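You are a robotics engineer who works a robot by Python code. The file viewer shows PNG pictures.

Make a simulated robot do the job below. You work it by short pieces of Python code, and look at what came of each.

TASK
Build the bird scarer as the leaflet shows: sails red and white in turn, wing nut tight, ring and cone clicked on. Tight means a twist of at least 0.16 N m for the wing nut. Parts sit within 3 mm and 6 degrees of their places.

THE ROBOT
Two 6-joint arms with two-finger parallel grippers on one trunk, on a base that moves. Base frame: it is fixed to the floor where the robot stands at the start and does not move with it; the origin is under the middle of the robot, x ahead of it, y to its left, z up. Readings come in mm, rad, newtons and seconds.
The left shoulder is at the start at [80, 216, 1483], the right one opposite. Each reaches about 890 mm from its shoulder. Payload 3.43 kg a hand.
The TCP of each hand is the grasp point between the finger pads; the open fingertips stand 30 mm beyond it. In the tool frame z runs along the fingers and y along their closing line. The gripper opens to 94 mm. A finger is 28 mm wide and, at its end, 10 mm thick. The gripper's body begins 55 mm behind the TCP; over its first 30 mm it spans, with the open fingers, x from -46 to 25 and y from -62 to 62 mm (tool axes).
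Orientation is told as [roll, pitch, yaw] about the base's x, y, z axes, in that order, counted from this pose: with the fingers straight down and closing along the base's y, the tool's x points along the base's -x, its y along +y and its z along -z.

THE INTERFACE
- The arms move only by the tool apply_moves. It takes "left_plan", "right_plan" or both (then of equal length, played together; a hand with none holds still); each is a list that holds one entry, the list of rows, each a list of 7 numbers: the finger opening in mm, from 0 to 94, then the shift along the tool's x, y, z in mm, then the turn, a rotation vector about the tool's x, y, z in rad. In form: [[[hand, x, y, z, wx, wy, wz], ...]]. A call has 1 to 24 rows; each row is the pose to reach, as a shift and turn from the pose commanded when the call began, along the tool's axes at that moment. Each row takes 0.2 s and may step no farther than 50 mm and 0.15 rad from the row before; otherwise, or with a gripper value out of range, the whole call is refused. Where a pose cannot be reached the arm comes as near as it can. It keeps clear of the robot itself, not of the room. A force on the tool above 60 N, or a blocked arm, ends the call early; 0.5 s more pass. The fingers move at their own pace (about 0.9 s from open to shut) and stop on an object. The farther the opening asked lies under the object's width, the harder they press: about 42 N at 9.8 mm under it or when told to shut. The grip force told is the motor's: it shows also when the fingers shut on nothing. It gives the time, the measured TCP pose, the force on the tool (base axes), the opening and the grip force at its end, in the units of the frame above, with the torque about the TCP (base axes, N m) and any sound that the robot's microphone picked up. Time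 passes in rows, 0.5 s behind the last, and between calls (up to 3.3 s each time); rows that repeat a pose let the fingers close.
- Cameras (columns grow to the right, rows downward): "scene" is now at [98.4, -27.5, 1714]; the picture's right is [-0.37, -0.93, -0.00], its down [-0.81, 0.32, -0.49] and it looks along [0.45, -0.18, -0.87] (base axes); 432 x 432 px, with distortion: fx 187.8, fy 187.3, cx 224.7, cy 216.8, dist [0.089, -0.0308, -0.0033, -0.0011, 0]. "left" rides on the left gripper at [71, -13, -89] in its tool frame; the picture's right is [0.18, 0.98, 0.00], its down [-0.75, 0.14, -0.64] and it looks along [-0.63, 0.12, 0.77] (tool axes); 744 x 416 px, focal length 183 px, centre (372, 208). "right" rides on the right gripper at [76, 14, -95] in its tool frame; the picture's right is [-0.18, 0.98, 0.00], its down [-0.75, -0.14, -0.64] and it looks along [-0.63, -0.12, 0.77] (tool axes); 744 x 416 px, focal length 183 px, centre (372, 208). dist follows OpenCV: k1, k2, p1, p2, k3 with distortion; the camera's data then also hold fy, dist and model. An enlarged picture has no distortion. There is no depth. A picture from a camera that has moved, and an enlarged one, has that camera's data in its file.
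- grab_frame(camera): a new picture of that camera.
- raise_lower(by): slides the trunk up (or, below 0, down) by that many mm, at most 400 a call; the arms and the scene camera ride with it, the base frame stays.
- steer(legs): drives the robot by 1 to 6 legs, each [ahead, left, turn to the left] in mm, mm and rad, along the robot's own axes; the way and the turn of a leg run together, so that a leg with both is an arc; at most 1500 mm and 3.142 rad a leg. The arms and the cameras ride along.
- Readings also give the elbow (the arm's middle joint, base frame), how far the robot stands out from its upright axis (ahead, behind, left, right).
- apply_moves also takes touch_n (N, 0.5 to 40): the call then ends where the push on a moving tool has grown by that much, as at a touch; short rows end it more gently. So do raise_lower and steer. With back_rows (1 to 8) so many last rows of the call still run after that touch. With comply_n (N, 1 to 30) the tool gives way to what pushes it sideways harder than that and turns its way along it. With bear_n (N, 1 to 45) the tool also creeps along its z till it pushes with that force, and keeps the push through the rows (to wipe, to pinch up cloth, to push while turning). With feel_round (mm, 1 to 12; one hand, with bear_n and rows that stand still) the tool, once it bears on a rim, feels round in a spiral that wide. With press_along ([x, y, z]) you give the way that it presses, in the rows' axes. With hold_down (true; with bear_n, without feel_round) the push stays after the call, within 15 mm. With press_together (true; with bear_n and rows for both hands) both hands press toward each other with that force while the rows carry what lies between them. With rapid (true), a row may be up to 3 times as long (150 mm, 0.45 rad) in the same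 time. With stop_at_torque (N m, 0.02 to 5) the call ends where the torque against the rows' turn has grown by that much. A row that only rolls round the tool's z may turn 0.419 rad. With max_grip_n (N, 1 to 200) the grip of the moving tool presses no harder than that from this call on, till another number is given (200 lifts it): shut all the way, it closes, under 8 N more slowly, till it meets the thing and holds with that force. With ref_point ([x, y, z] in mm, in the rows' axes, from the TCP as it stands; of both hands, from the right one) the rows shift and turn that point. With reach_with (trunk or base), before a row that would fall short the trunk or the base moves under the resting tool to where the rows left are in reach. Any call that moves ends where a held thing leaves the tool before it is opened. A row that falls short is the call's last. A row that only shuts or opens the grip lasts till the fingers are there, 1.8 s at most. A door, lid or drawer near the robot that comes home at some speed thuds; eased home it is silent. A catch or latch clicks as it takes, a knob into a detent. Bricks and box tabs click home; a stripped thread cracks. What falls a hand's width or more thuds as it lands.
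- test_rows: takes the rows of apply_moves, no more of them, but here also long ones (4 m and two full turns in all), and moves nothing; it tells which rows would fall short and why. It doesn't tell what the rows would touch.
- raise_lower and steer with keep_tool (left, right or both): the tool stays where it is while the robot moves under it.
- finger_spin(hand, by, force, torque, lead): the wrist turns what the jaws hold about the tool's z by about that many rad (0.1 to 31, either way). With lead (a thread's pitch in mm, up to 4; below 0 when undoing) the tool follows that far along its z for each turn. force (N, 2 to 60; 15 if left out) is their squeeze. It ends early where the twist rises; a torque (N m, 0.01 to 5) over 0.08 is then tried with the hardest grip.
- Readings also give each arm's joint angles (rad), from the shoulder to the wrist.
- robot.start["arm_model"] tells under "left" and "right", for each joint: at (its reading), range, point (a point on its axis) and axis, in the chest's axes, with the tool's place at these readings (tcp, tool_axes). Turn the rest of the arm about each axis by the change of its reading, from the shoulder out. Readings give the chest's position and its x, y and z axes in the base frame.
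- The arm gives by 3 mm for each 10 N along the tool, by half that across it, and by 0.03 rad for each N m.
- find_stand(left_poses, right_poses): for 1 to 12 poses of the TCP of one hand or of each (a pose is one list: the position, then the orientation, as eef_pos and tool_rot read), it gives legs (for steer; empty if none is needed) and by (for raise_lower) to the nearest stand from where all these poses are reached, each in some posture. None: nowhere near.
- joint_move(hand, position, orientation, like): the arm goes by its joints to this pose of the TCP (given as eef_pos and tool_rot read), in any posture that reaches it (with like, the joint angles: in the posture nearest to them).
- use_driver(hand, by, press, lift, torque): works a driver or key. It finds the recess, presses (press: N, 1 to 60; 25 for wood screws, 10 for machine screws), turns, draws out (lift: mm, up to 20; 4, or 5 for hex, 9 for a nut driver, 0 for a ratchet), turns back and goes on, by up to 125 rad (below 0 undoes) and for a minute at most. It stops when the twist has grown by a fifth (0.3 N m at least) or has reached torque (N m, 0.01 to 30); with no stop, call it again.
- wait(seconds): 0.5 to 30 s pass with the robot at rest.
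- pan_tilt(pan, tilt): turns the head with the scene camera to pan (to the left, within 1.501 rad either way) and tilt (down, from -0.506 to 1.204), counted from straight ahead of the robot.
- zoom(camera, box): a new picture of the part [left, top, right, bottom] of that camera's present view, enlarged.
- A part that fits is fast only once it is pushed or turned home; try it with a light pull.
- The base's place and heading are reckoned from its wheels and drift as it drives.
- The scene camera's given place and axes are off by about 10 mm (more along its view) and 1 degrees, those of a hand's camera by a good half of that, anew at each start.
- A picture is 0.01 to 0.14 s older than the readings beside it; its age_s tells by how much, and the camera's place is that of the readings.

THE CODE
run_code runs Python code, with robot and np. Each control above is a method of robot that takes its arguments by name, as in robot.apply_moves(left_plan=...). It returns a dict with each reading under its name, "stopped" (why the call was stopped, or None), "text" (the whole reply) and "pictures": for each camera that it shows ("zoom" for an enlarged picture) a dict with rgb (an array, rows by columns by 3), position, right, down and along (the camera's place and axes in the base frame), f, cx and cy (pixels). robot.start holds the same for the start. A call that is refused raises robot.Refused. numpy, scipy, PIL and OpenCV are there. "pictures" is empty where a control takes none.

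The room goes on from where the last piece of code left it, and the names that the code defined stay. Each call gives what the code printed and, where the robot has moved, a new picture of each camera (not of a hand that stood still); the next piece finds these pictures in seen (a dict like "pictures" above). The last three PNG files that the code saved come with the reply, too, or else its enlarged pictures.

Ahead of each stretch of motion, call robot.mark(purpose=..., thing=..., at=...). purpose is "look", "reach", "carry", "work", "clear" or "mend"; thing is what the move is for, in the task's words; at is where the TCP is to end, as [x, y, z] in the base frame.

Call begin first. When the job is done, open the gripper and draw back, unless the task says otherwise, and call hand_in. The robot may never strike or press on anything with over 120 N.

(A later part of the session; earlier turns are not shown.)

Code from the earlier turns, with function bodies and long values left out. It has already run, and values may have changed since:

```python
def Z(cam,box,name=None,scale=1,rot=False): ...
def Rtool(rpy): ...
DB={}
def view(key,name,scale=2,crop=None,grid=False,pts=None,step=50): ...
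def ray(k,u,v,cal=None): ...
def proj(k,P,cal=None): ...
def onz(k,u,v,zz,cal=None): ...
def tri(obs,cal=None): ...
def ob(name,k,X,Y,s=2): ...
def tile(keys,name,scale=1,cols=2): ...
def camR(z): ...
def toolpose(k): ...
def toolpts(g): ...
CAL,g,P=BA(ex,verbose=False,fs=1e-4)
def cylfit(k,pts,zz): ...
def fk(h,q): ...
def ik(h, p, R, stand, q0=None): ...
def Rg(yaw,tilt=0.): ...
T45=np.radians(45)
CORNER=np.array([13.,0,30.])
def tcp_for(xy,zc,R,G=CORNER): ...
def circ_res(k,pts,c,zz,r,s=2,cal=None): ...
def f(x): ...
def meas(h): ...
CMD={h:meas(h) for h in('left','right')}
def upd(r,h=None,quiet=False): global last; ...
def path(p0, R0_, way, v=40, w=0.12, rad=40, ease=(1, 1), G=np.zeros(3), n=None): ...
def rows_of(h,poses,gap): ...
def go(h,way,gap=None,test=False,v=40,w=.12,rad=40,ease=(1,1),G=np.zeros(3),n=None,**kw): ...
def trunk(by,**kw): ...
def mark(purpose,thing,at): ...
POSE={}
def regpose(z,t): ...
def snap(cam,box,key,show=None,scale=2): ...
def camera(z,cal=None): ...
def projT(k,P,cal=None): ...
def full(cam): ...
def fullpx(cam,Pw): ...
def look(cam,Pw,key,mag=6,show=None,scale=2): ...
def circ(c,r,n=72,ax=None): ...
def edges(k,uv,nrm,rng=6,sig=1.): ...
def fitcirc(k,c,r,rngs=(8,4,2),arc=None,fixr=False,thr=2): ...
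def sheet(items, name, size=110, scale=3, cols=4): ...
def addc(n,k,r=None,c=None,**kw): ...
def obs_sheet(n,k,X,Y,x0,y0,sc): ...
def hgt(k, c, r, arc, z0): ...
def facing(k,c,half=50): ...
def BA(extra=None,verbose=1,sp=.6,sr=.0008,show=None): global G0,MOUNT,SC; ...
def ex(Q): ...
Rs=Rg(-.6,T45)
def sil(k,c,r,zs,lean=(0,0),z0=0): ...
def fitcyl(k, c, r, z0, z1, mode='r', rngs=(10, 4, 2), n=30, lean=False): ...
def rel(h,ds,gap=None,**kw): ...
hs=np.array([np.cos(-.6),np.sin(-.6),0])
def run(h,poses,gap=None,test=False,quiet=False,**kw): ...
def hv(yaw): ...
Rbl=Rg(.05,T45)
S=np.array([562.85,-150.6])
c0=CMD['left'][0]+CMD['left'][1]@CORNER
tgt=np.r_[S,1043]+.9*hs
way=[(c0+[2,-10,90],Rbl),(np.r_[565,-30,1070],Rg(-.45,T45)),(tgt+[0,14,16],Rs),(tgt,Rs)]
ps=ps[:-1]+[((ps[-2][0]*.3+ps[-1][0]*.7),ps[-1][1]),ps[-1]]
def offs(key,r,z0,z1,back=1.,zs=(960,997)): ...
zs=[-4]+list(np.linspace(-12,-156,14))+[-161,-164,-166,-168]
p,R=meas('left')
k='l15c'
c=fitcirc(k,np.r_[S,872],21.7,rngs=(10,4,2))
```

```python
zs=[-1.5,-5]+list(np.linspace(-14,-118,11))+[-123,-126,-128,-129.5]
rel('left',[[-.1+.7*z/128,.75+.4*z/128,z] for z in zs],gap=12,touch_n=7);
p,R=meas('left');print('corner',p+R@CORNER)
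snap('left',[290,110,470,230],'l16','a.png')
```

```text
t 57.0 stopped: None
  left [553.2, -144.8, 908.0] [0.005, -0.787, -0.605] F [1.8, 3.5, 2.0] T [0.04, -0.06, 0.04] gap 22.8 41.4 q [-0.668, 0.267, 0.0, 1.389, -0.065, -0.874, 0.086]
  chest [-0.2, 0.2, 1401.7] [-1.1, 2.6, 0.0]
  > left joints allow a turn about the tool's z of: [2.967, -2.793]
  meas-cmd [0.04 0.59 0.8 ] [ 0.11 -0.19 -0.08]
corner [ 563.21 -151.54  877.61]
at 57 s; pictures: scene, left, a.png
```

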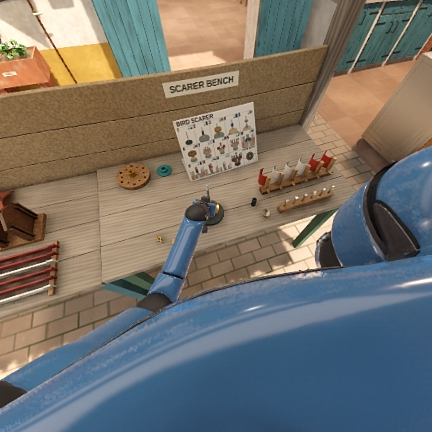

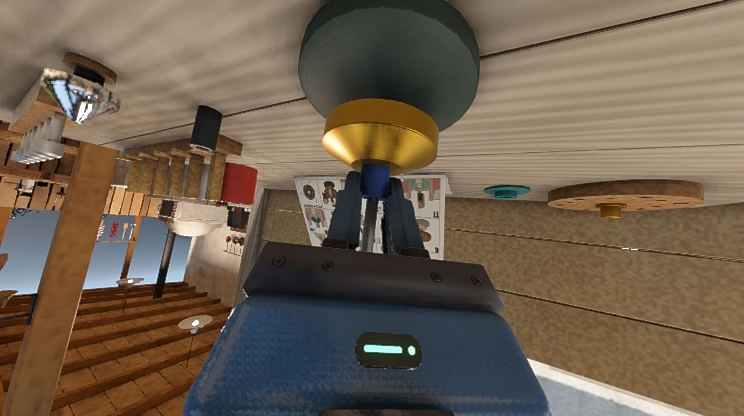

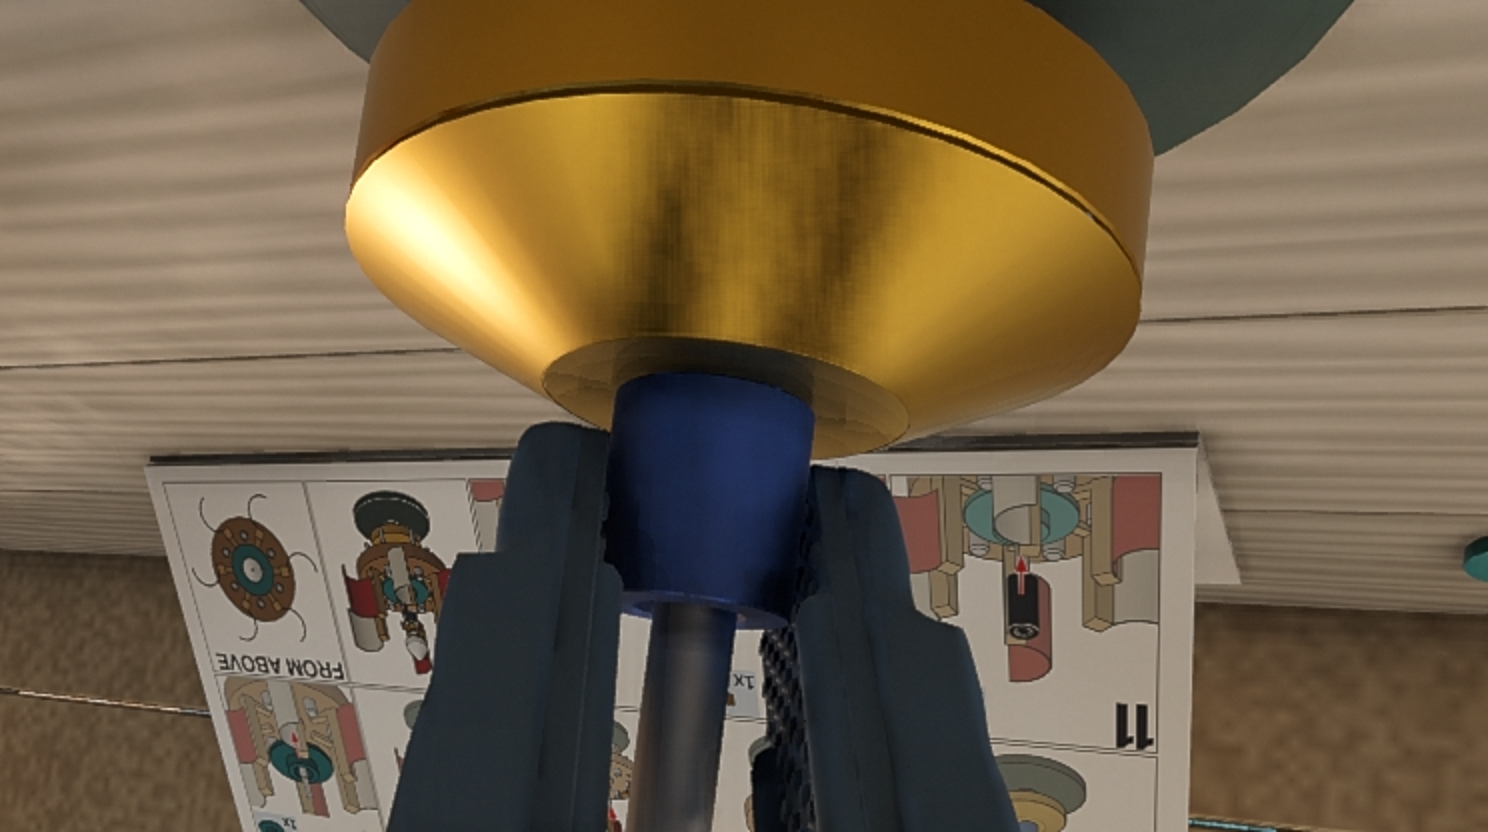

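```python
c0=CMD['left'][0]+Rs@CORNER
YW=-.42;Rw=Rg(YW,T45);wa=np.r_[P['washer'][:2],0]
way=[(c0-hs*90+[0,0,8],Rs),(wa-hv(YW)*32+[0,0,826],Rw)]
def soft(ps): return ps[:-1]+[((ps[-2][0]*.25+ps[-1][0]*.75),ps[-1][1]),ps[-1]]
ps=[CMD['left']]+soft(path(*CMD['left'],way,G=CORNER,rad=[45],v=36))
run('left',ps,gap=60,test=True)
mark('clear','blue spacer',c0-hs*60-Rs@CORNER)
mark('reach','washer',wa+[0,0,804]-Rw@CORNER)
run('left',ps,gap=[42,50]+[58]*(len(ps)-2));
snap('left',[312,130,436,200],'l17','a.png')
look('scene',np.r_[S,930],'s17',show='b.png')
```

```text
12 rows: every row is in reach
t 61.0 stopped: None
  left [435.4, 67.6, 857.0] [0.002, -0.783, -0.421] F [-0.2, 0.1, -0.1] T [0.0, 0.03, -0.02] gap 57.9 0.0 q [-0.379, -0.311, 0.0, 1.859, 0.04, -0.766, -0.059]
  chest [0.7, -0.8, 1402.1] [-1.1, 2.6, 0.0]
  > left joints allow a turn about the tool's z of: [2.967, -2.967]
  meas-cmd [ 0.49 -0.49  0.59] [0.13 0.09 0.02]
at 61 s; pictures: scene, left, a.png, b.png
```

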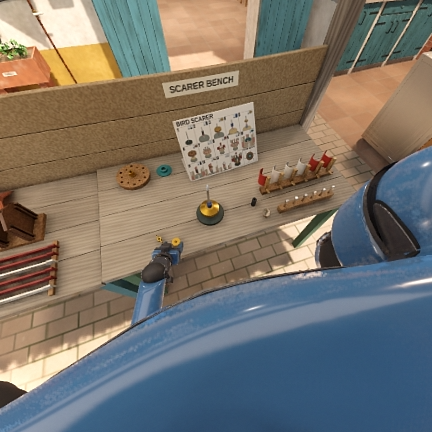

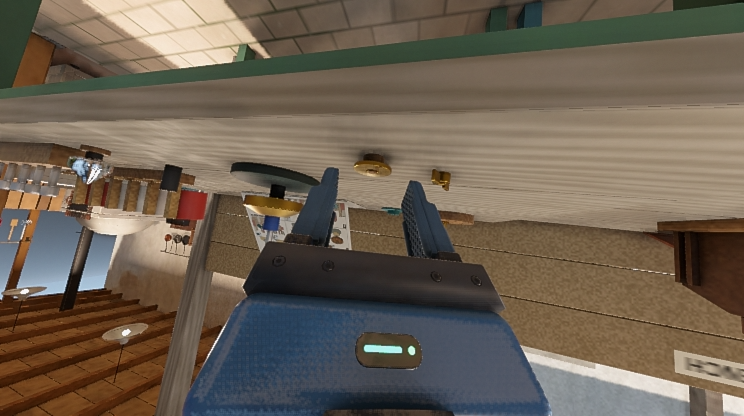

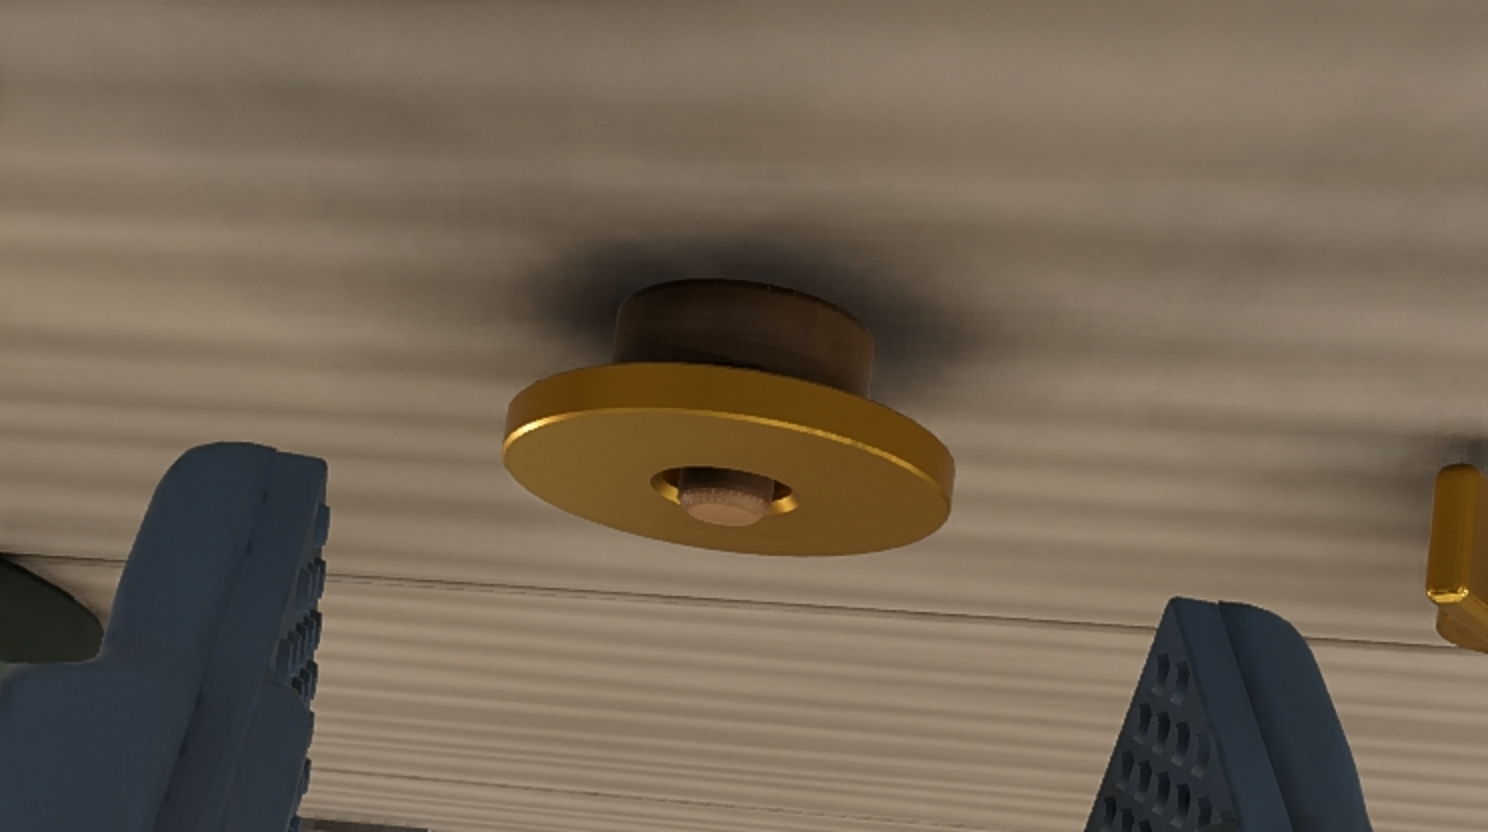

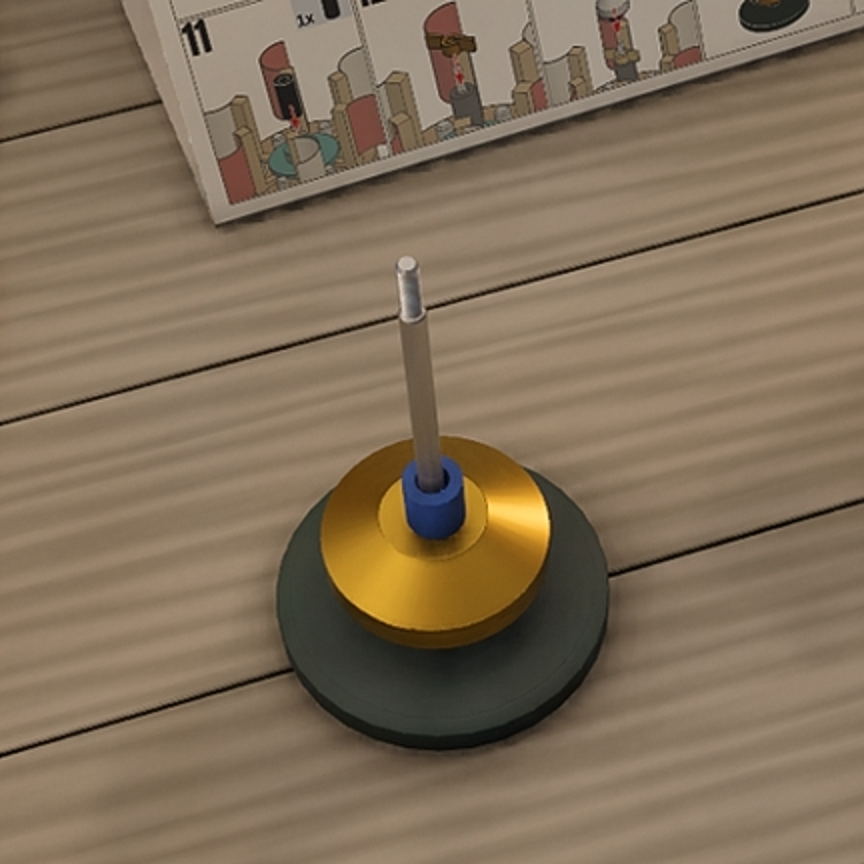

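```python
it=addc('washer','l17',rngs=(8,4,2));BA(ex,verbose=0,show=['washer','shafttop'])
print('shaft',onz('s17',406.5/2,263/2,P['shafttop'][2]));print(fitcyl('l17',P['washer'],19,811.3,813.6,n=10)[:4])
wa=np.r_[P['washer'][:2],0]
ps=soft(path(*CMD['left'],[(wa+[0,0,803.5],Rw)],v=12,G=CORNER))
run('left',ps+[ps[-1]],gap=[58]*len(ps)+[26]);
snap('left',[312,140,436,210],'l18','a.png')
p,R=POSE[DB['l18']['pid']];cn=p+R@CORNER;print(cn,(wa-cn)@hv(YW))
print(fitcirc('l18',P['washer'],18.6,rngs=(6,3,2)))
```

```text
washer l17 [471.63  51.39 814.8 ] 18.84 0.34
cost 24.0 108
shafttop [ 562.77 -150.25 1029.39] [0.59 0.52 0.84] [0.3 0.3 0.  0.3]
washer [475.12  50.28 813.92] [0.73 0.4  0.68] [0.8 0.5 0.2 0.4 0.1]
shaft [ 562.93 -150.68 1029.39]
(array([475.18,  50.47]), np.float64(18.791187005721255), np.float64(0.0), np.float64(0.12840586712265822))
t 63.3 stopped: None
  left [463.9, 54.1, 833.5] [0.002, -0.783, -0.421] F [0.6, -0.2, 0.7] T [0.0, -0.01, -0.01] gap 34.1 35.5 q [-0.387, -0.216, 0.0, 1.709, 0.033, -0.71, -0.051]
  chest [0.8, -0.9, 1402.1] [-1.1, 2.6, 0.0]
  > left joints allow a turn about the tool's z of: [2.967, -2.967]
  meas-cmd [-0.24 -1.08 -0.41] [0.13 0.09 0.02]
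[475.48  48.73 802.63] -0.964254125195067
(array([473.62,  49.92, 813.92]), np.float64(18.30046105757058), np.float64(0.28394426917702803))
at 63 s; pictures: scene, left, a.png
```

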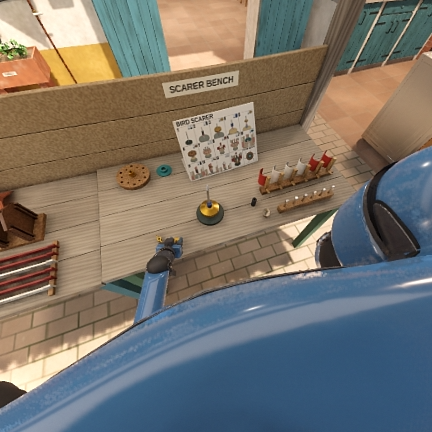

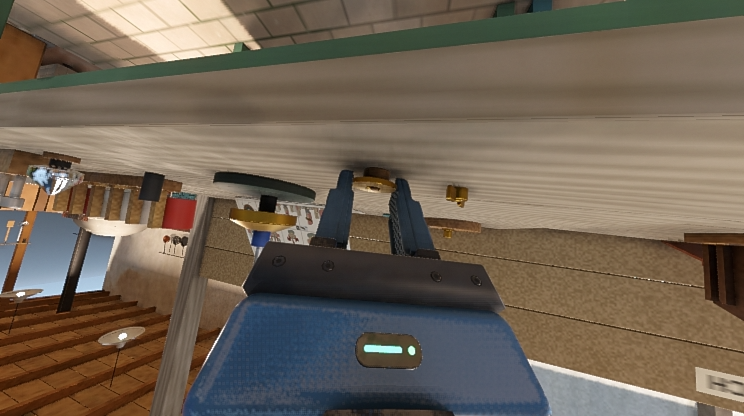

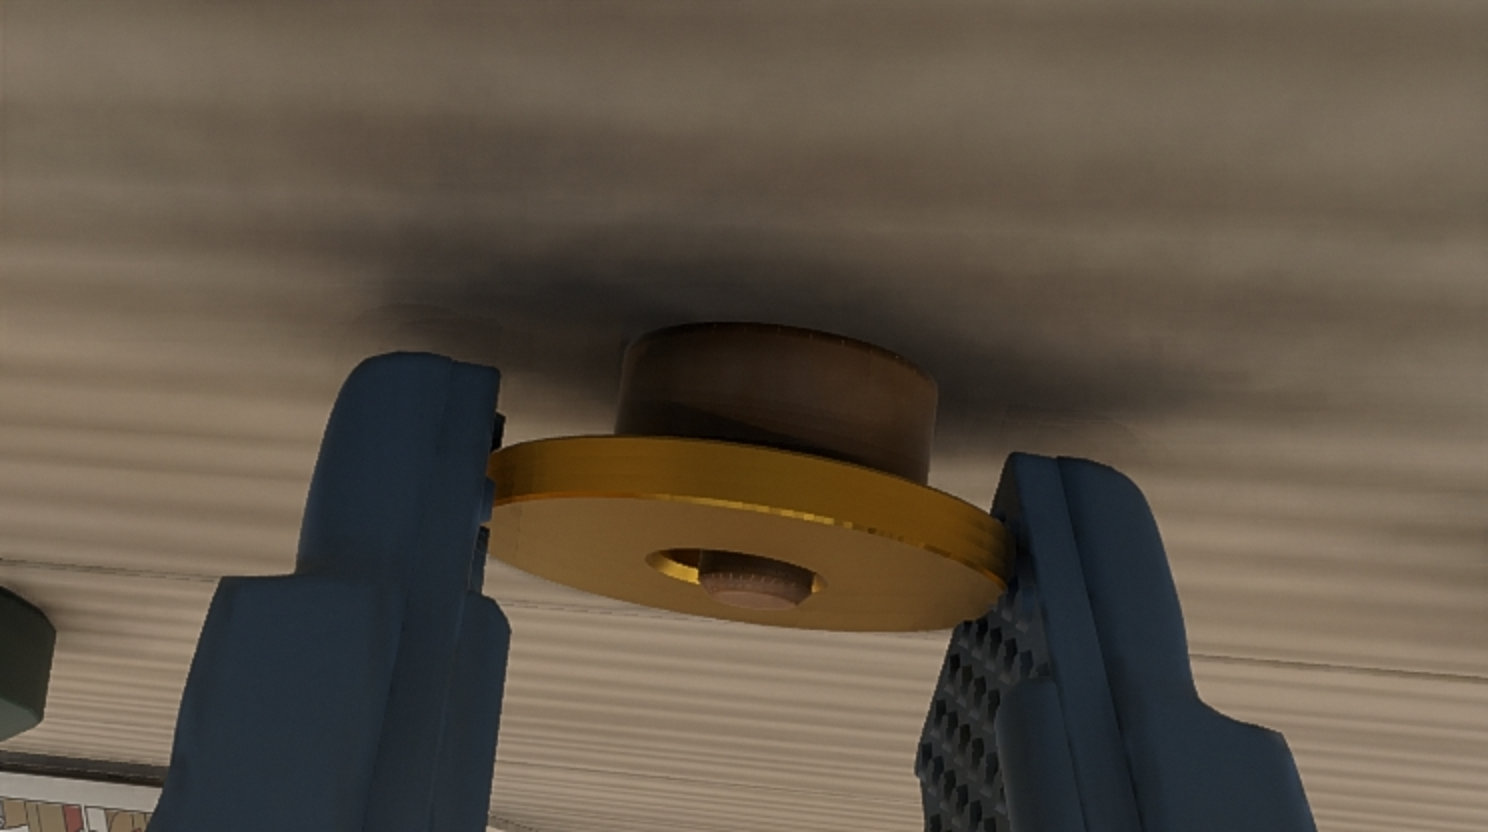

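```python
c0=CMD['left'][0]+CMD['left'][1]@CORNER
tgt=np.r_[S,1031]+.7*hs
way=[(c0+[0,0,70],Rw),(np.r_[525,-85,1062],Rg(-.55,T45)),(tgt+[-4,4,22],Rs),(tgt,Rs)]
ps=soft(path(*CMD['left'],way,G=CORNER,rad=[40,60,14],v=38))
mark('carry','washer',np.r_[S,890]-Rs@CORNER)
print(len(ps));run('left',ps,gap=26);
offs('l19',18.8,7.8,10.5,back=.7)
```

```text
14
t 66.4 stopped: None
  left [553.3, -143.8, 1062.1] [0.002, -0.787, -0.603] F [-0.3, 0.8, -0.1] T [0.03, 0.02, 0.0] gap 34.1 35.1 q [-0.665, 0.347, 0.0, 1.766, -0.045, -1.328, 0.052]
  chest [0.8, -0.8, 1402.1] [-1.1, 2.6, 0.0]
  > left joints allow a turn about the tool's z of: [2.967, -2.967]
  meas-cmd [-0.21  0.41  0.69] [ 0.01 -0.12 -0.09]
corner [ 563.   -150.7  1032.05] part [ 564.81 -150.96] 0.4 shaft [ 563.13 -150.86] 0.08 offset [-1.68  0.1 ]
at 66 s; pictures: scene, left, a.png
```

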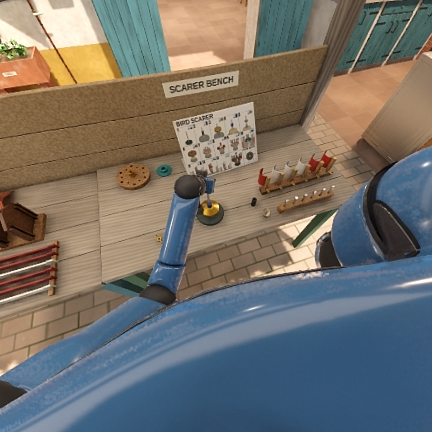

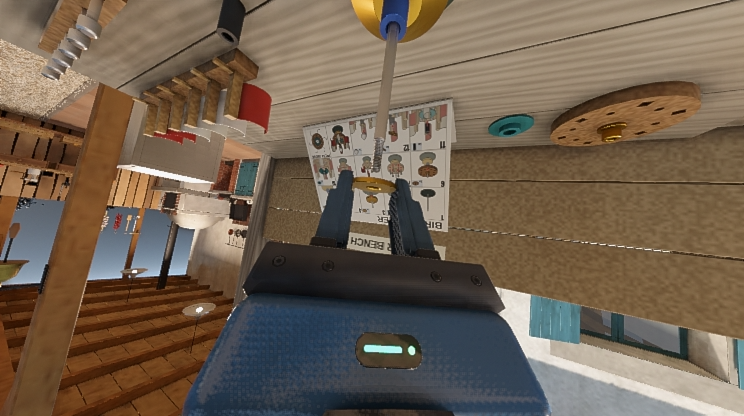

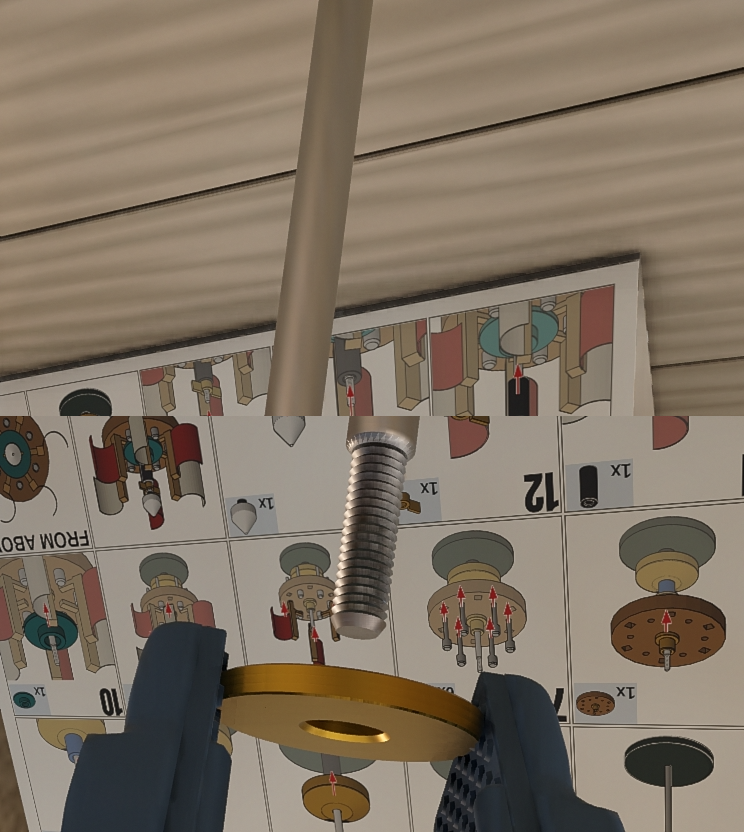

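```python
h17=fitcirc('l17',P['washer'],6.2,rngs=(5,2));print('l17',h17)
p,R=POSE[DB['l18']['pid']];cn=p+R@CORNER
h18=fitcirc('l18',np.r_[474.3,49.5,813.9],h17[1],rngs=(6,2));print('l18',h18,(h18[0]-cn)@hv(YW),(h18[0]-p)@R[:,1],h18[0][2]-cn[2])
peg=fitcyl('l18',P['washer'],10.8,801,806,n=15);peg0=fitcyl('l17',P['washer'],10.8,801,804.5,n=15);print(peg[:4],peg0[:4])
WT=R.T@(h18[0]-p)
p,R=POSE[DB['l19a']['pid']];cn=p+R@CORNER
h19=fitcirc('l19a',p+R@WT,h18[1],rngs=(6,2));print('l19',h19,(h19[0]-cn)@hs,(h19[0]-p)@R[:,1])
sheet([(k,h[0],[circ(*h[:2])],k,130) for k,h in(('l17',h17),('l18',h18),('l19a',h19))],'a.png')
```

```text
l17 (array([475.4 ,  49.88, 813.92]), np.float64(6.038352775826337), np.float64(0.2945962227628576))
l18 (array([473.39,  49.35, 813.9 ]), np.float64(6.220545402531495), np.float64(0.27206231853341767)) -2.163578087798157 -0.26287753185047325 11.274615205409077
(array([475.1 ,  50.24]), np.float64(10.90326264723584), np.float64(0.0), np.float64(0.3044031095310103)) (array([475.12,  50.29]), np.float64(10.722501819831246), np.float64(0.0), np.float64(0.1898705411832693))
l19 (array([ 560.53, -149.76, 1043.32]), np.float64(5.981732784716217), np.float64(0.26604159470782524)) -2.5763017972915656 -0.6102188136689487
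at 66 s; pictures: a.png
```

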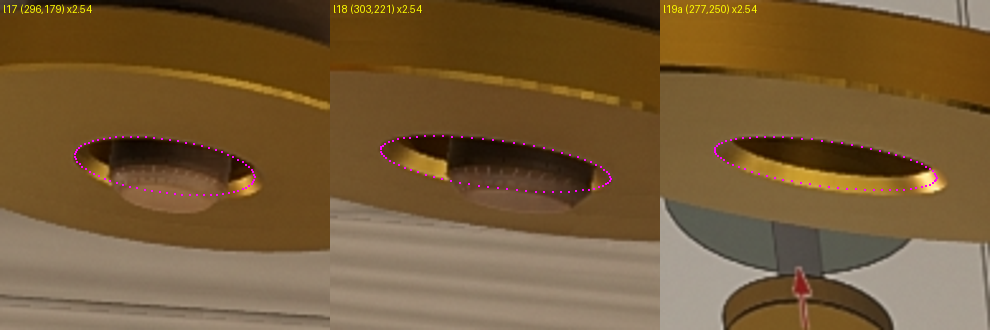

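```python
zs=[-4]+list(np.linspace(-12,-132,13))+[-137,-140,-142,-143.5]
rel('left',[[.35,-.35,z] for z in zs],gap=26,touch_n=4.5);
p,R=meas('left');print('corner',p+R@CORNER)
snap('left',[290,110,470,230],'l20','a.png')
```

```text
t 73.0 stopped: stopped in row 18 (left hand): the force on the tool changed by as much as was asked; the commanded pose now lies on the row's line, as far along as the tool got
  left [553.8, -145.2, 920.7] [0.002, -0.787, -0.603] F [-0.1, 0.1, 0.1] T [-0.03, 0.01, -0.02] gap 34.1 35.3 q [-0.665, 0.264, 0.0, 1.431, -0.056, -0.909, 0.077]
  chest [0.7, -0.9, 1402.1] [-1.1, 2.6, 0.0]
  > left joints allow a turn about the tool's z of: [2.967, -2.793]
  > stopped in row 18 (left hand): the force on the tool changed by as much as was asked; the commanded pose now lies on the row's line, as far along as the tool got
  meas-cmd [-0.06 -0.64 -0.  ] [ 0.01 -0.12 -0.09]
corner [ 563.77 -152.    890.31]
at 73 s; pictures: scene, left, a.png
```

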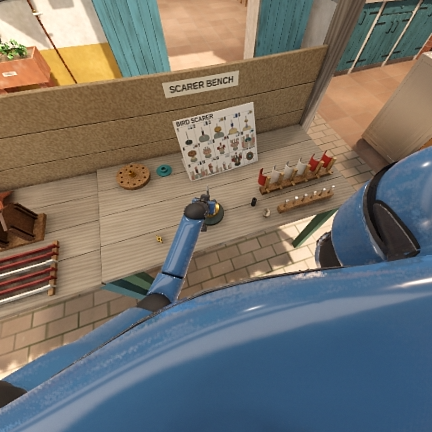

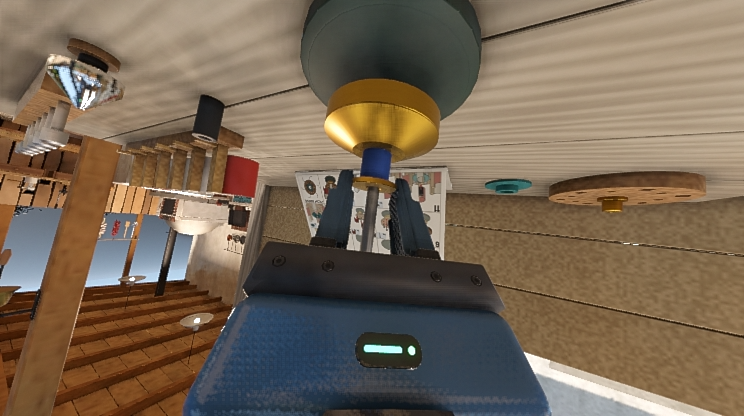

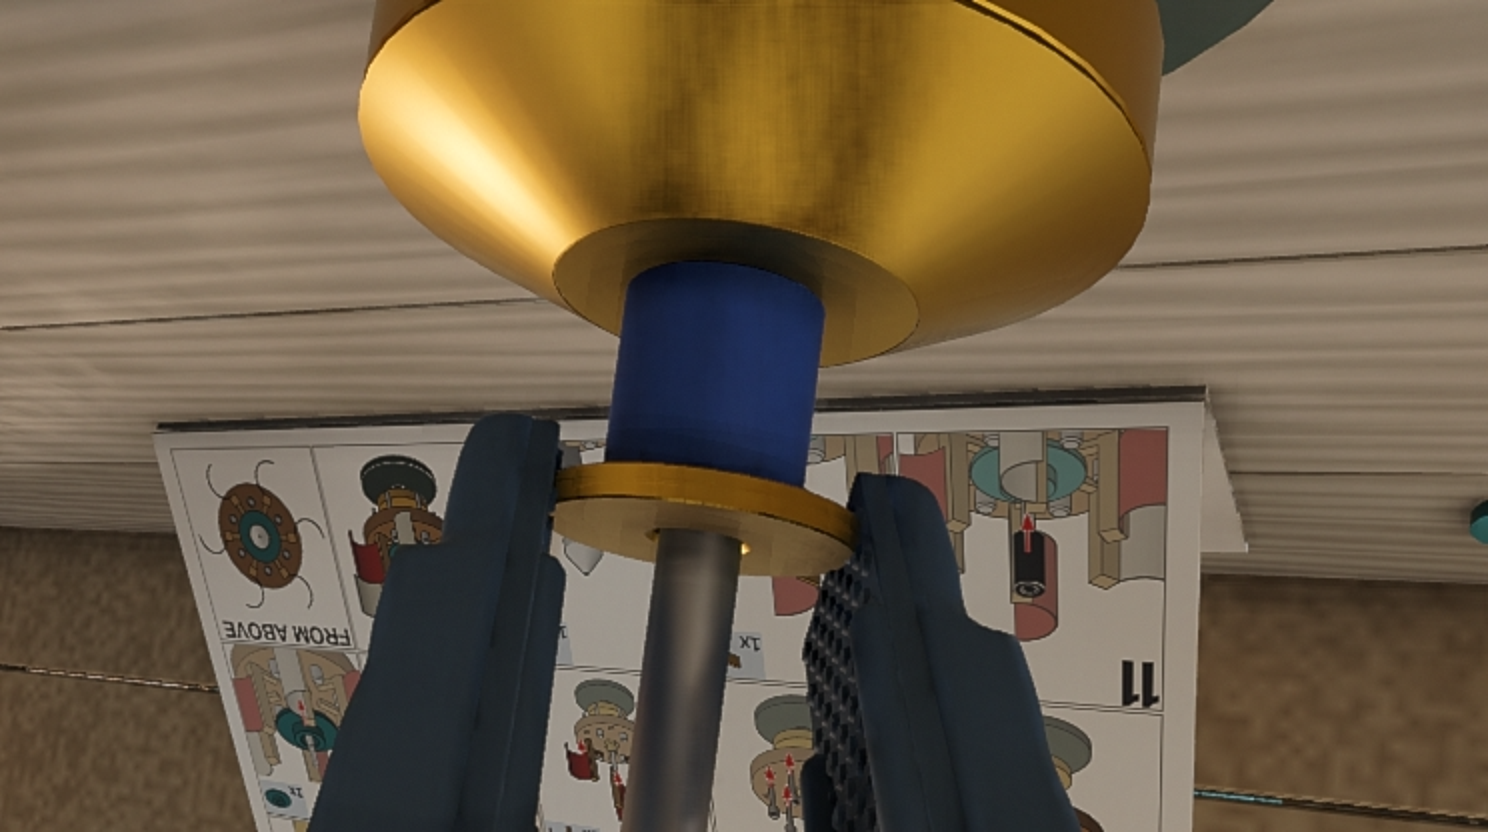

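```python
for cz in(1402,1330,1290):
    st=(180,-65,-.25,cz);print(cz)
    for n,xy,zc,yaw,tl in [('wait',(730,140),900,0,T45),('hub',P['hubtop'][:2],832,.05,T45),('top',S,1085,-.8,T45),('bot',S,932,-.8,T45)]:
        R=Rg(yaw,tl);print(' ',n,*ik('left',tcp_for(xy,zc,R),R,st))
    print('  ring',*ik('left',np.r_[P['ringtop'][:2],838],Rg(-.2),st))
# hub geometry from stored side views
k='l7';hb_=P['hubtop']
print('disc',fitcyl(k,hb_,85,804,818)[:4],'bush',fitcyl(k,hb_,11.5,834,847)[:4],'flange',fitcyl(k,hb_,19,825,828,n=10)[:4])
snap('left',[540,160,720,230],'l20hub','a.png')
k='l20hub'
print('disc',fitcyl(k,hb_,85,804,818)[:4],'bush',fitcyl(k,hb_,11.5,836,847)[:4])
for zz in(822,824,826): print(zz,fitcirc(k,np.r_[hb_[:2],zz],85,rngs=(8,4,2)))
look('scene',hb_-[0,0,20],'s20hub',show='b.png')
snap('left',[470,165,594,235],'l20ring','c.png')
```

```text
1402
  wait [ 0.31 -0.25  0.    2.04  0.05 -1.01 -0.07] 3.3866689188949136e-13 [ 255.57  121.   1042.1 ]
  hub [ 0.3   0.34  0.    1.14 -0.   -0.7   0.  ] 1.0468318061062123e-12 [ 465.74  131.6  1072.65]
  top [-0.6  -0.12  0.    2.57 -0.04 -1.67  0.03] 8.641301285440647 [ 305.28  130.45 1037.99]
  bot [-0.6  -0.38  0.    2.24 -0.04 -1.08  0.05] 1.959841968589735e-13 [ 245.5   198.36 1051.47]
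  ring [ 0.04  0.94  0.    0.22 -0.   -1.05  0.01] 32.305556720044066 [ 617.37   58.52 1217.07]
1330
  wait [ 0.31 -0.21  0.    2.24  0.04 -1.25 -0.06] 3.794182207526699e-13 [272.39 122.01 967.92]
  hub [ 0.3   0.32  0.    1.4  -0.   -0.93  0.  ] 2.9862169025224074e-13 [459.15 131.28 997.63]
  top [-0.61  0.17  0.    2.57 -0.05 -2.01  0.02] 36.29024347759901 [374.22  51.08 979.08]
  bot [-0.6  -0.31  0.    2.43 -0.04 -1.33  0.04] 8.939199500937148e-13 [261.65 180.02 973.51]
  ring [ 0.04  1.04  0.    0.22 -0.   -1.23  0.01] 7.196919111328383 [ 634.39   54.86 1178.39]
1290
  wait [ 0.31 -0.16  0.    2.33  0.04 -1.39 -0.05] 3.3131212926353394e-13 [290.56 123.1  926.46]
  hub [ 0.3   0.33  0.    1.51 -0.   -1.05  0.  ] 1.0354407563789137e-13 [462.65 131.45 959.21]
  top [-0.61  0.24  0.    2.57 -0.07 -2.01  0.02] 52.95773008658388 [389.63  31.88 946.84]
  bot [-0.6  -0.24  0.    2.51 -0.03 -1.49  0.04] 9.930399960554531e-13 [278.06 161.37 929.24]
  ring [ 0.04  0.97  0.    0.48 -0.   -1.45  0.01] 6.660949156078548e-13 [ 624.08   57.06 1117.24]
disc (array([935.23, 155.17]), np.float64(85.05597045900127), np.float64(0.0), np.float64(0.1619659206961843)) bush (array([935.23, 155.05]), np.float64(11.56999362840785), np.float64(0.0), np.float64(0.08097717387601842)) flange (array([935.23, 155.  ]), np.float64(17.57082364243657), np.float64(0.0), np.float64(0.01247368293439821))
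disc (array([935.32, 153.84]), np.float64(85.14482532644685), np.float64(0.0), np.float64(0.07426037727979617)) bush (array([935.29, 153.9 ]), np.float64(11.764435771595043), np.float64(0.0), np.float64(0.11305239459369532))
822 (array([946.41, 159.04, 822.  ]), np.float64(87.09491964225519), np.float64(0.18754982194321188))
824 (array([937.02, 154.62, 824.  ]), np.float64(85.50103761414391), np.float64(0.1871583471230832))
826 (array([927.62, 150.2 , 826.  ]), np.float64(83.90695988474909), np.float64(0.18589454684152895))
at 73 s; pictures: a.png, b.png, c.png
```

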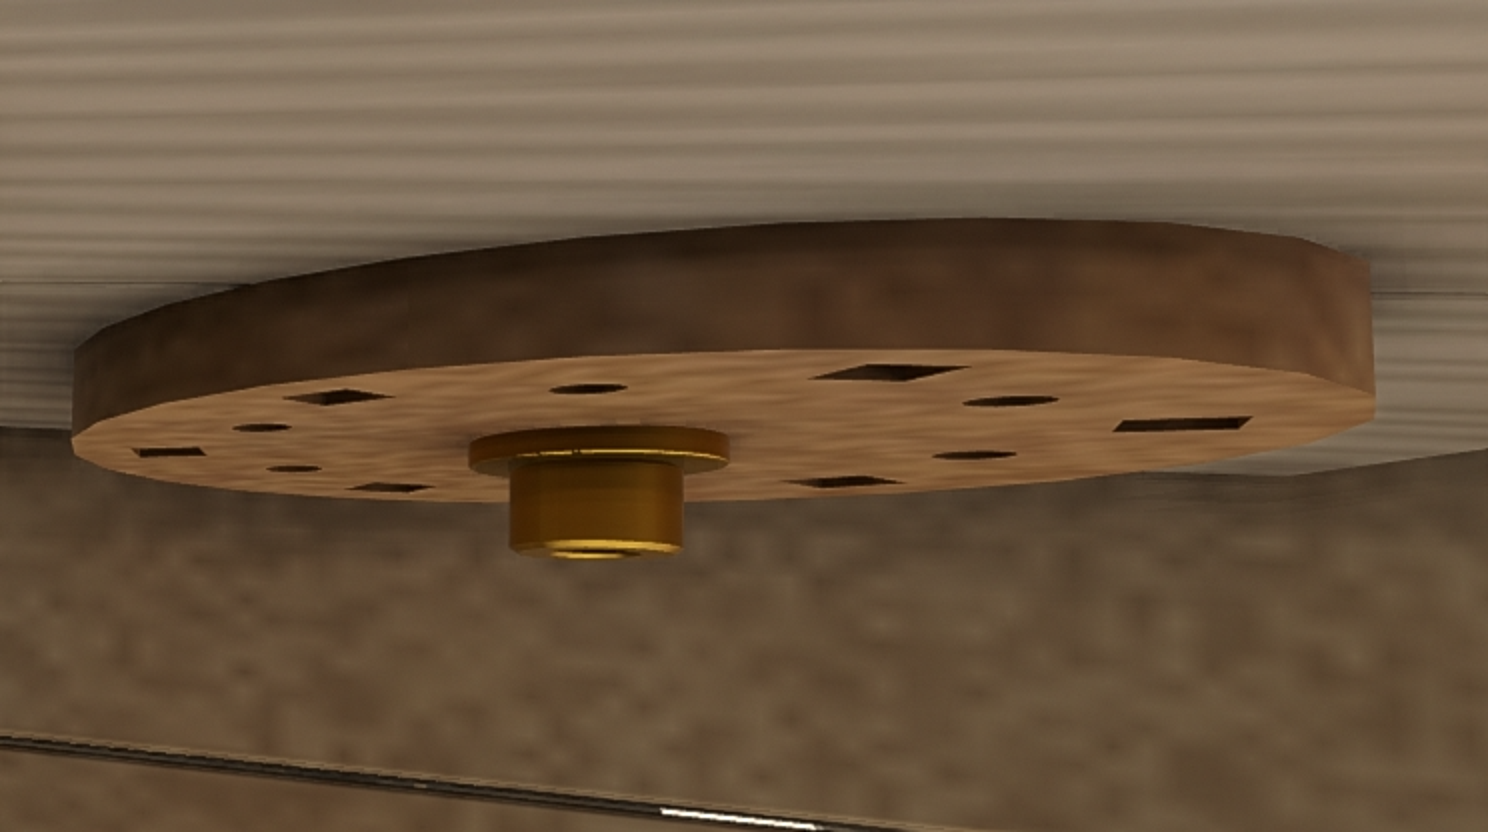

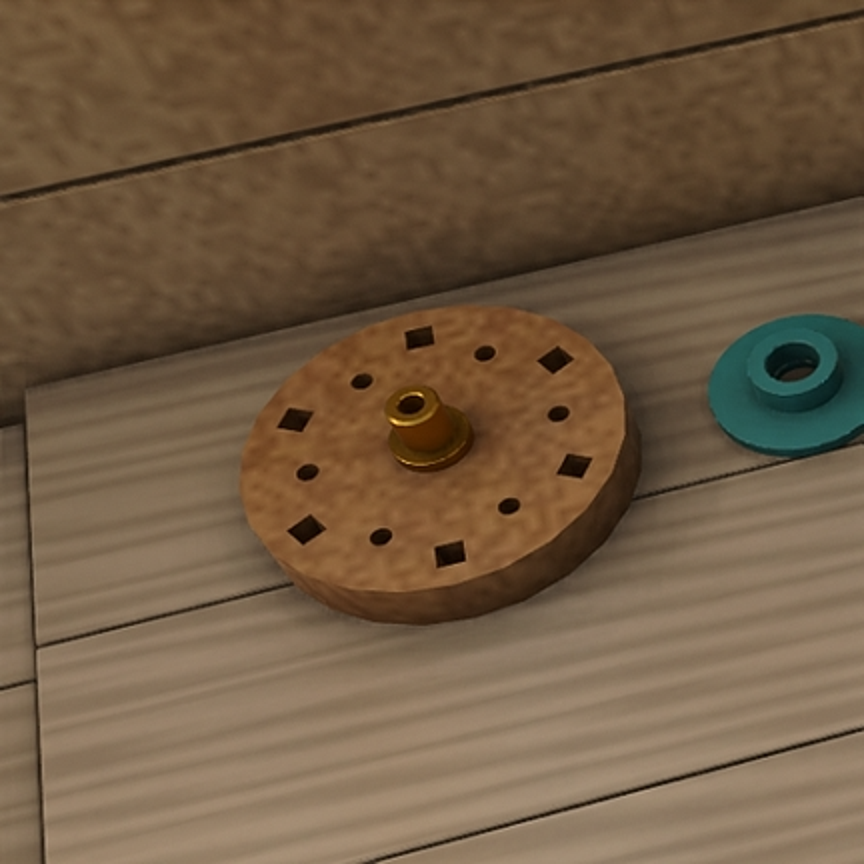

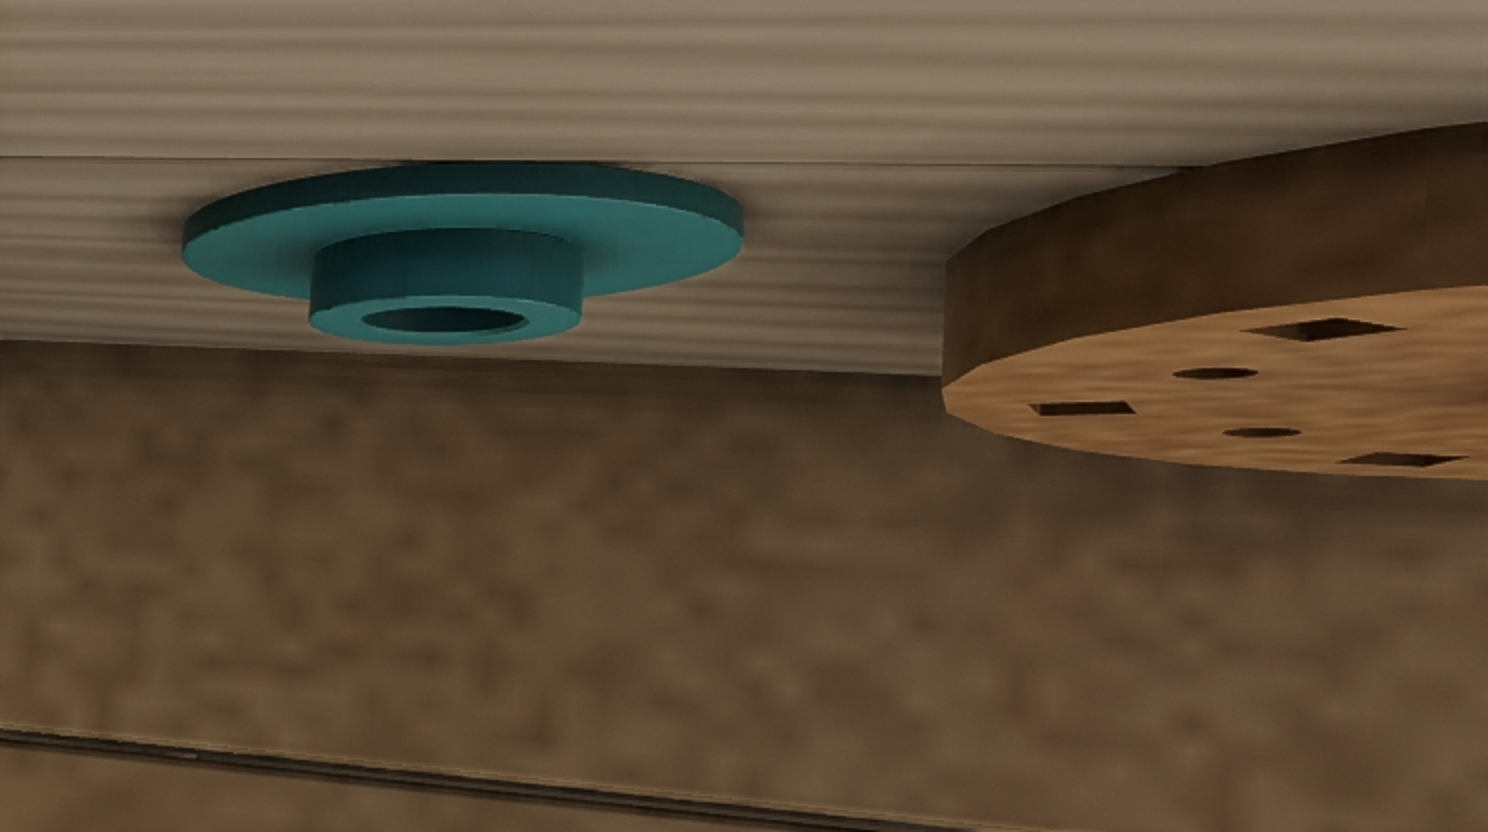

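```python
sq=np.array([onz('s20hub',X/2,Y/2,824.3) for X,Y in[(419.5,338),(555,360),(574,466),(450.5,554),(307,529),(295,420)]])
rd=np.array([onz('s20hub',X/2,Y/2,824.3) for X,Y in[(485,353.5),(558.5,413.5),(509,506),(381,537),(308,472),(361.5,381.5)]])
for Q in(sq,rd):
    c=Q.mean(0);d=Q-c;print(c,np.linalg.norm(d,axis=1),np.degrees(np.arctan2(d[:,1],d[:,0])))
st=(180,-65,-.25,1402)
for yaw in(-1.,-1.2,-1.4):
    R=Rg(yaw,T45);print(yaw,*ik('left',tcp_for(S,1080,R),R,st),*ik('left',tcp_for(S,932,R),R,st))
c0=CMD['left'][0]+Rs@CORNER
Rh=Rg(.05,T45);hubp=np.r_[P['hubtop'][:2],0]
way=[(c0-hs*85+[0,0,6],Rs),(np.r_[590,70,905],Rg(-.25,T45)),(np.r_[745,140,885],Rh)]
ps=[CMD['left']]+path(*CMD['left'],way,G=CORNER,rad=[36,90])
run('left',ps,gap=60,test=True)
mark('clear','washer',c0-hs*60-Rs@CORNER)
mark('reach','hub',hubp+[0,0,832]-Rh@CORNER)
run('left',ps,gap=[52]+[56]*(len(ps)-1));
look('scene',np.r_[S,930],'s21',show='a.png')
```

```text
[936.92 154.55 824.3 ] [67.62 67.65 67.63 67.85 67.53 67.86] [  -4.16  -64.01 -124.07  176.16  115.72   56.14]
[936.9  154.49 824.3 ] [55.74 55.84 55.72 55.94 55.71 55.86] [ -34.26  -93.96 -154.03  145.93   85.81   26.11]
-1.0 [-0.45 -0.14  0.    2.57  0.21 -1.67 -0.19] 2.7642997454923006 [ 300.82  132.67 1038.13] [-0.46 -0.36  0.    2.23  0.23 -1.11 -0.31] 1.609217940704528e-12 [ 238.69  185.72 1050.37]
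-1.2 [-0.33 -0.1   0.    2.54  0.43 -1.73 -0.39] 3.6994755820868795e-10 [ 310.18  124.63 1037.9 ] [-0.33 -0.32  0.    2.2   0.45 -1.23 -0.63] 1.824220424962788e-12 [ 243.75  168.37 1046.8 ]
-1.4 [-0.24 -0.05  0.    2.48  0.62 -1.83 -0.56] 3.174204078920202e-13 [ 328.84  114.63 1038.49] [-0.24 -0.26  0.    2.15  0.6  -1.38 -0.87] 3.1022669929231815e-13 [ 259.89  151.37 1042.46]
14 rows: every row is in reach
t 76.7 stopped: None
  left [734.7, 139.3, 914.9] [-0.002, -0.783, 0.049] F [0.2, -0.5, 0.9] T [0.0, -0.02, -0.01] gap 56.1 0.0 q [-0.161, 0.475, 0.0, 1.094, -0.201, -0.806, 0.29]
  chest [0.8, -1.0, 1402.1] [-1.1, 2.6, 0.0]
  > left joints allow a turn about the tool's z of: [3.316, -2.618]
  meas-cmd [ 1.71 -0.1  -0.51] [-0.09  0.13 -0.14]
at 77 s; pictures: scene, left, a.png
```

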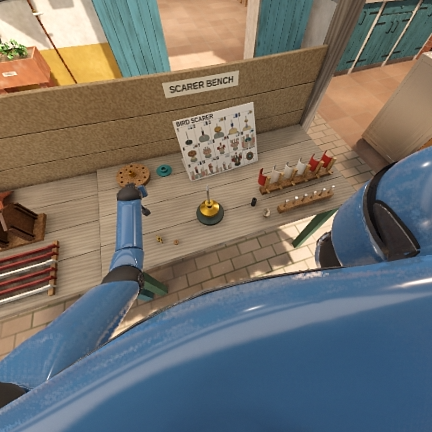

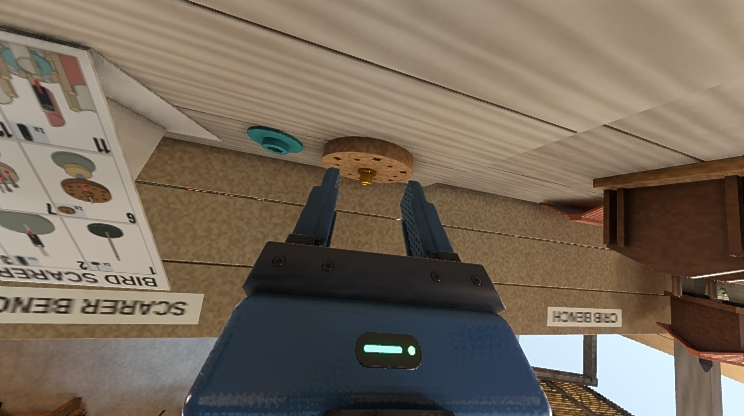

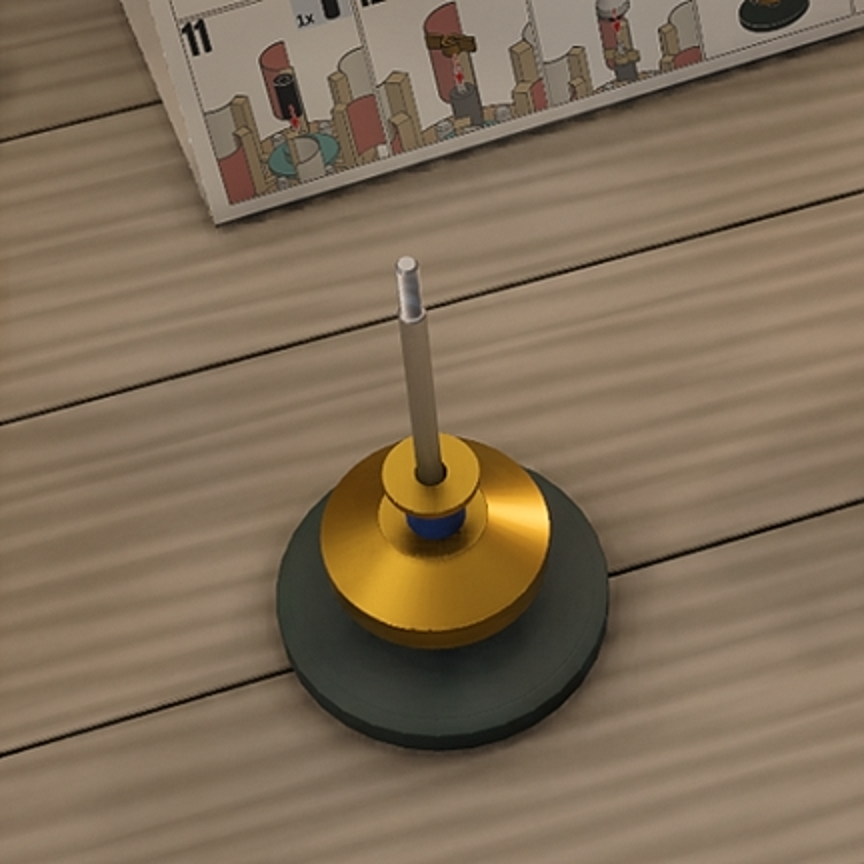

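```python
look('left',P['hubtop'],'l21hub');look('left',P['ringtop'],'l21ring')
items=[addc('ringtop','l21ring',rngs=(6,3,2))]
print(fitcyl('l21hub',P['hubtop'],11.6,835,848)[:4])
LM={'shaft':np.r_[onz('s21',406.5/2,263/2,P['shafttop'][2])]}
for n,r_ in(('nut',9.25),('tubeRtop',11.87),('ringtop',20.9)):
    look('scene',P[n],'s21'+n);c=fitcirc('s21'+n,P[n],r_,rngs=(4,2));LM[n]=c[0];print(n,c,P[n]);items.append(('s21'+n,c[0],[circ(*c[:2])],n,80))
look('scene',[433,-650,870],'s21pins');look('scene',[570,-560,880],'s21sailA');look('scene',[560,-780,880],'s21sailB','' or 6)
sheet(items,'a.png')
mark('reach','hub',hubp+[0,0,832]-Rh@CORNER)
r=upd(robot.steer(legs=[[188.5,-44.6,-.25]],keep_tool='left'))
print(r['stands out'],CMD['left'][0])
```

```text
ringtop l21ring [926.1   -6.96 820.12] 20.68 0.24
(array([935.18, 154.17]), np.float64(11.768567890878098), np.float64(0.0), np.float64(0.13234328070277757))
nut (array([519.72, 117.64, 811.  ]), np.float64(9.169702076698965), np.float64(0.14410197620171467)) [519.85 117.61 811.  ]
tubeRtop (array([ 527.54, -378.42,  849.86]), np.float64(11.862924403121925), np.float64(0.08556759228959153)) [ 527.15 -377.82  849.86]
ringtop (array([927.67,  -8.49, 820.12]), np.float64(20.77704724661546), np.float64(0.10694826187351875)) [928.17  -8.26 820.12]
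t 81.3 stopped: None
  left [728.5, 142.8, 913.1] [0.002, -0.79, 0.052] F [-0.3, -0.3, -0.8] T [-0.04, -0.03, -0.03] gap 56.1 0.1 q [0.29, -0.218, 0.0, 1.96, -0.005, -0.953, 0.009]
  right [241.9, -808.2, 944.0] [0.001, 0.0, -0.244] F [-0.4, 0.7, -0.6] T [0.01, 0.04, 0.03] gap 94.1 0.1 q [1.25, 0.475, 0.0, 1.375, 0.0, -1.85, -1.25]
  chest [177.0, -67.0, 1403.5] [179.3, -65.9, -0.246]
[525.0, 368.0, 383.0, 765.0] [732.99 139.4  915.41]
at 81 s; pictures: scene, right, left, a.png
```

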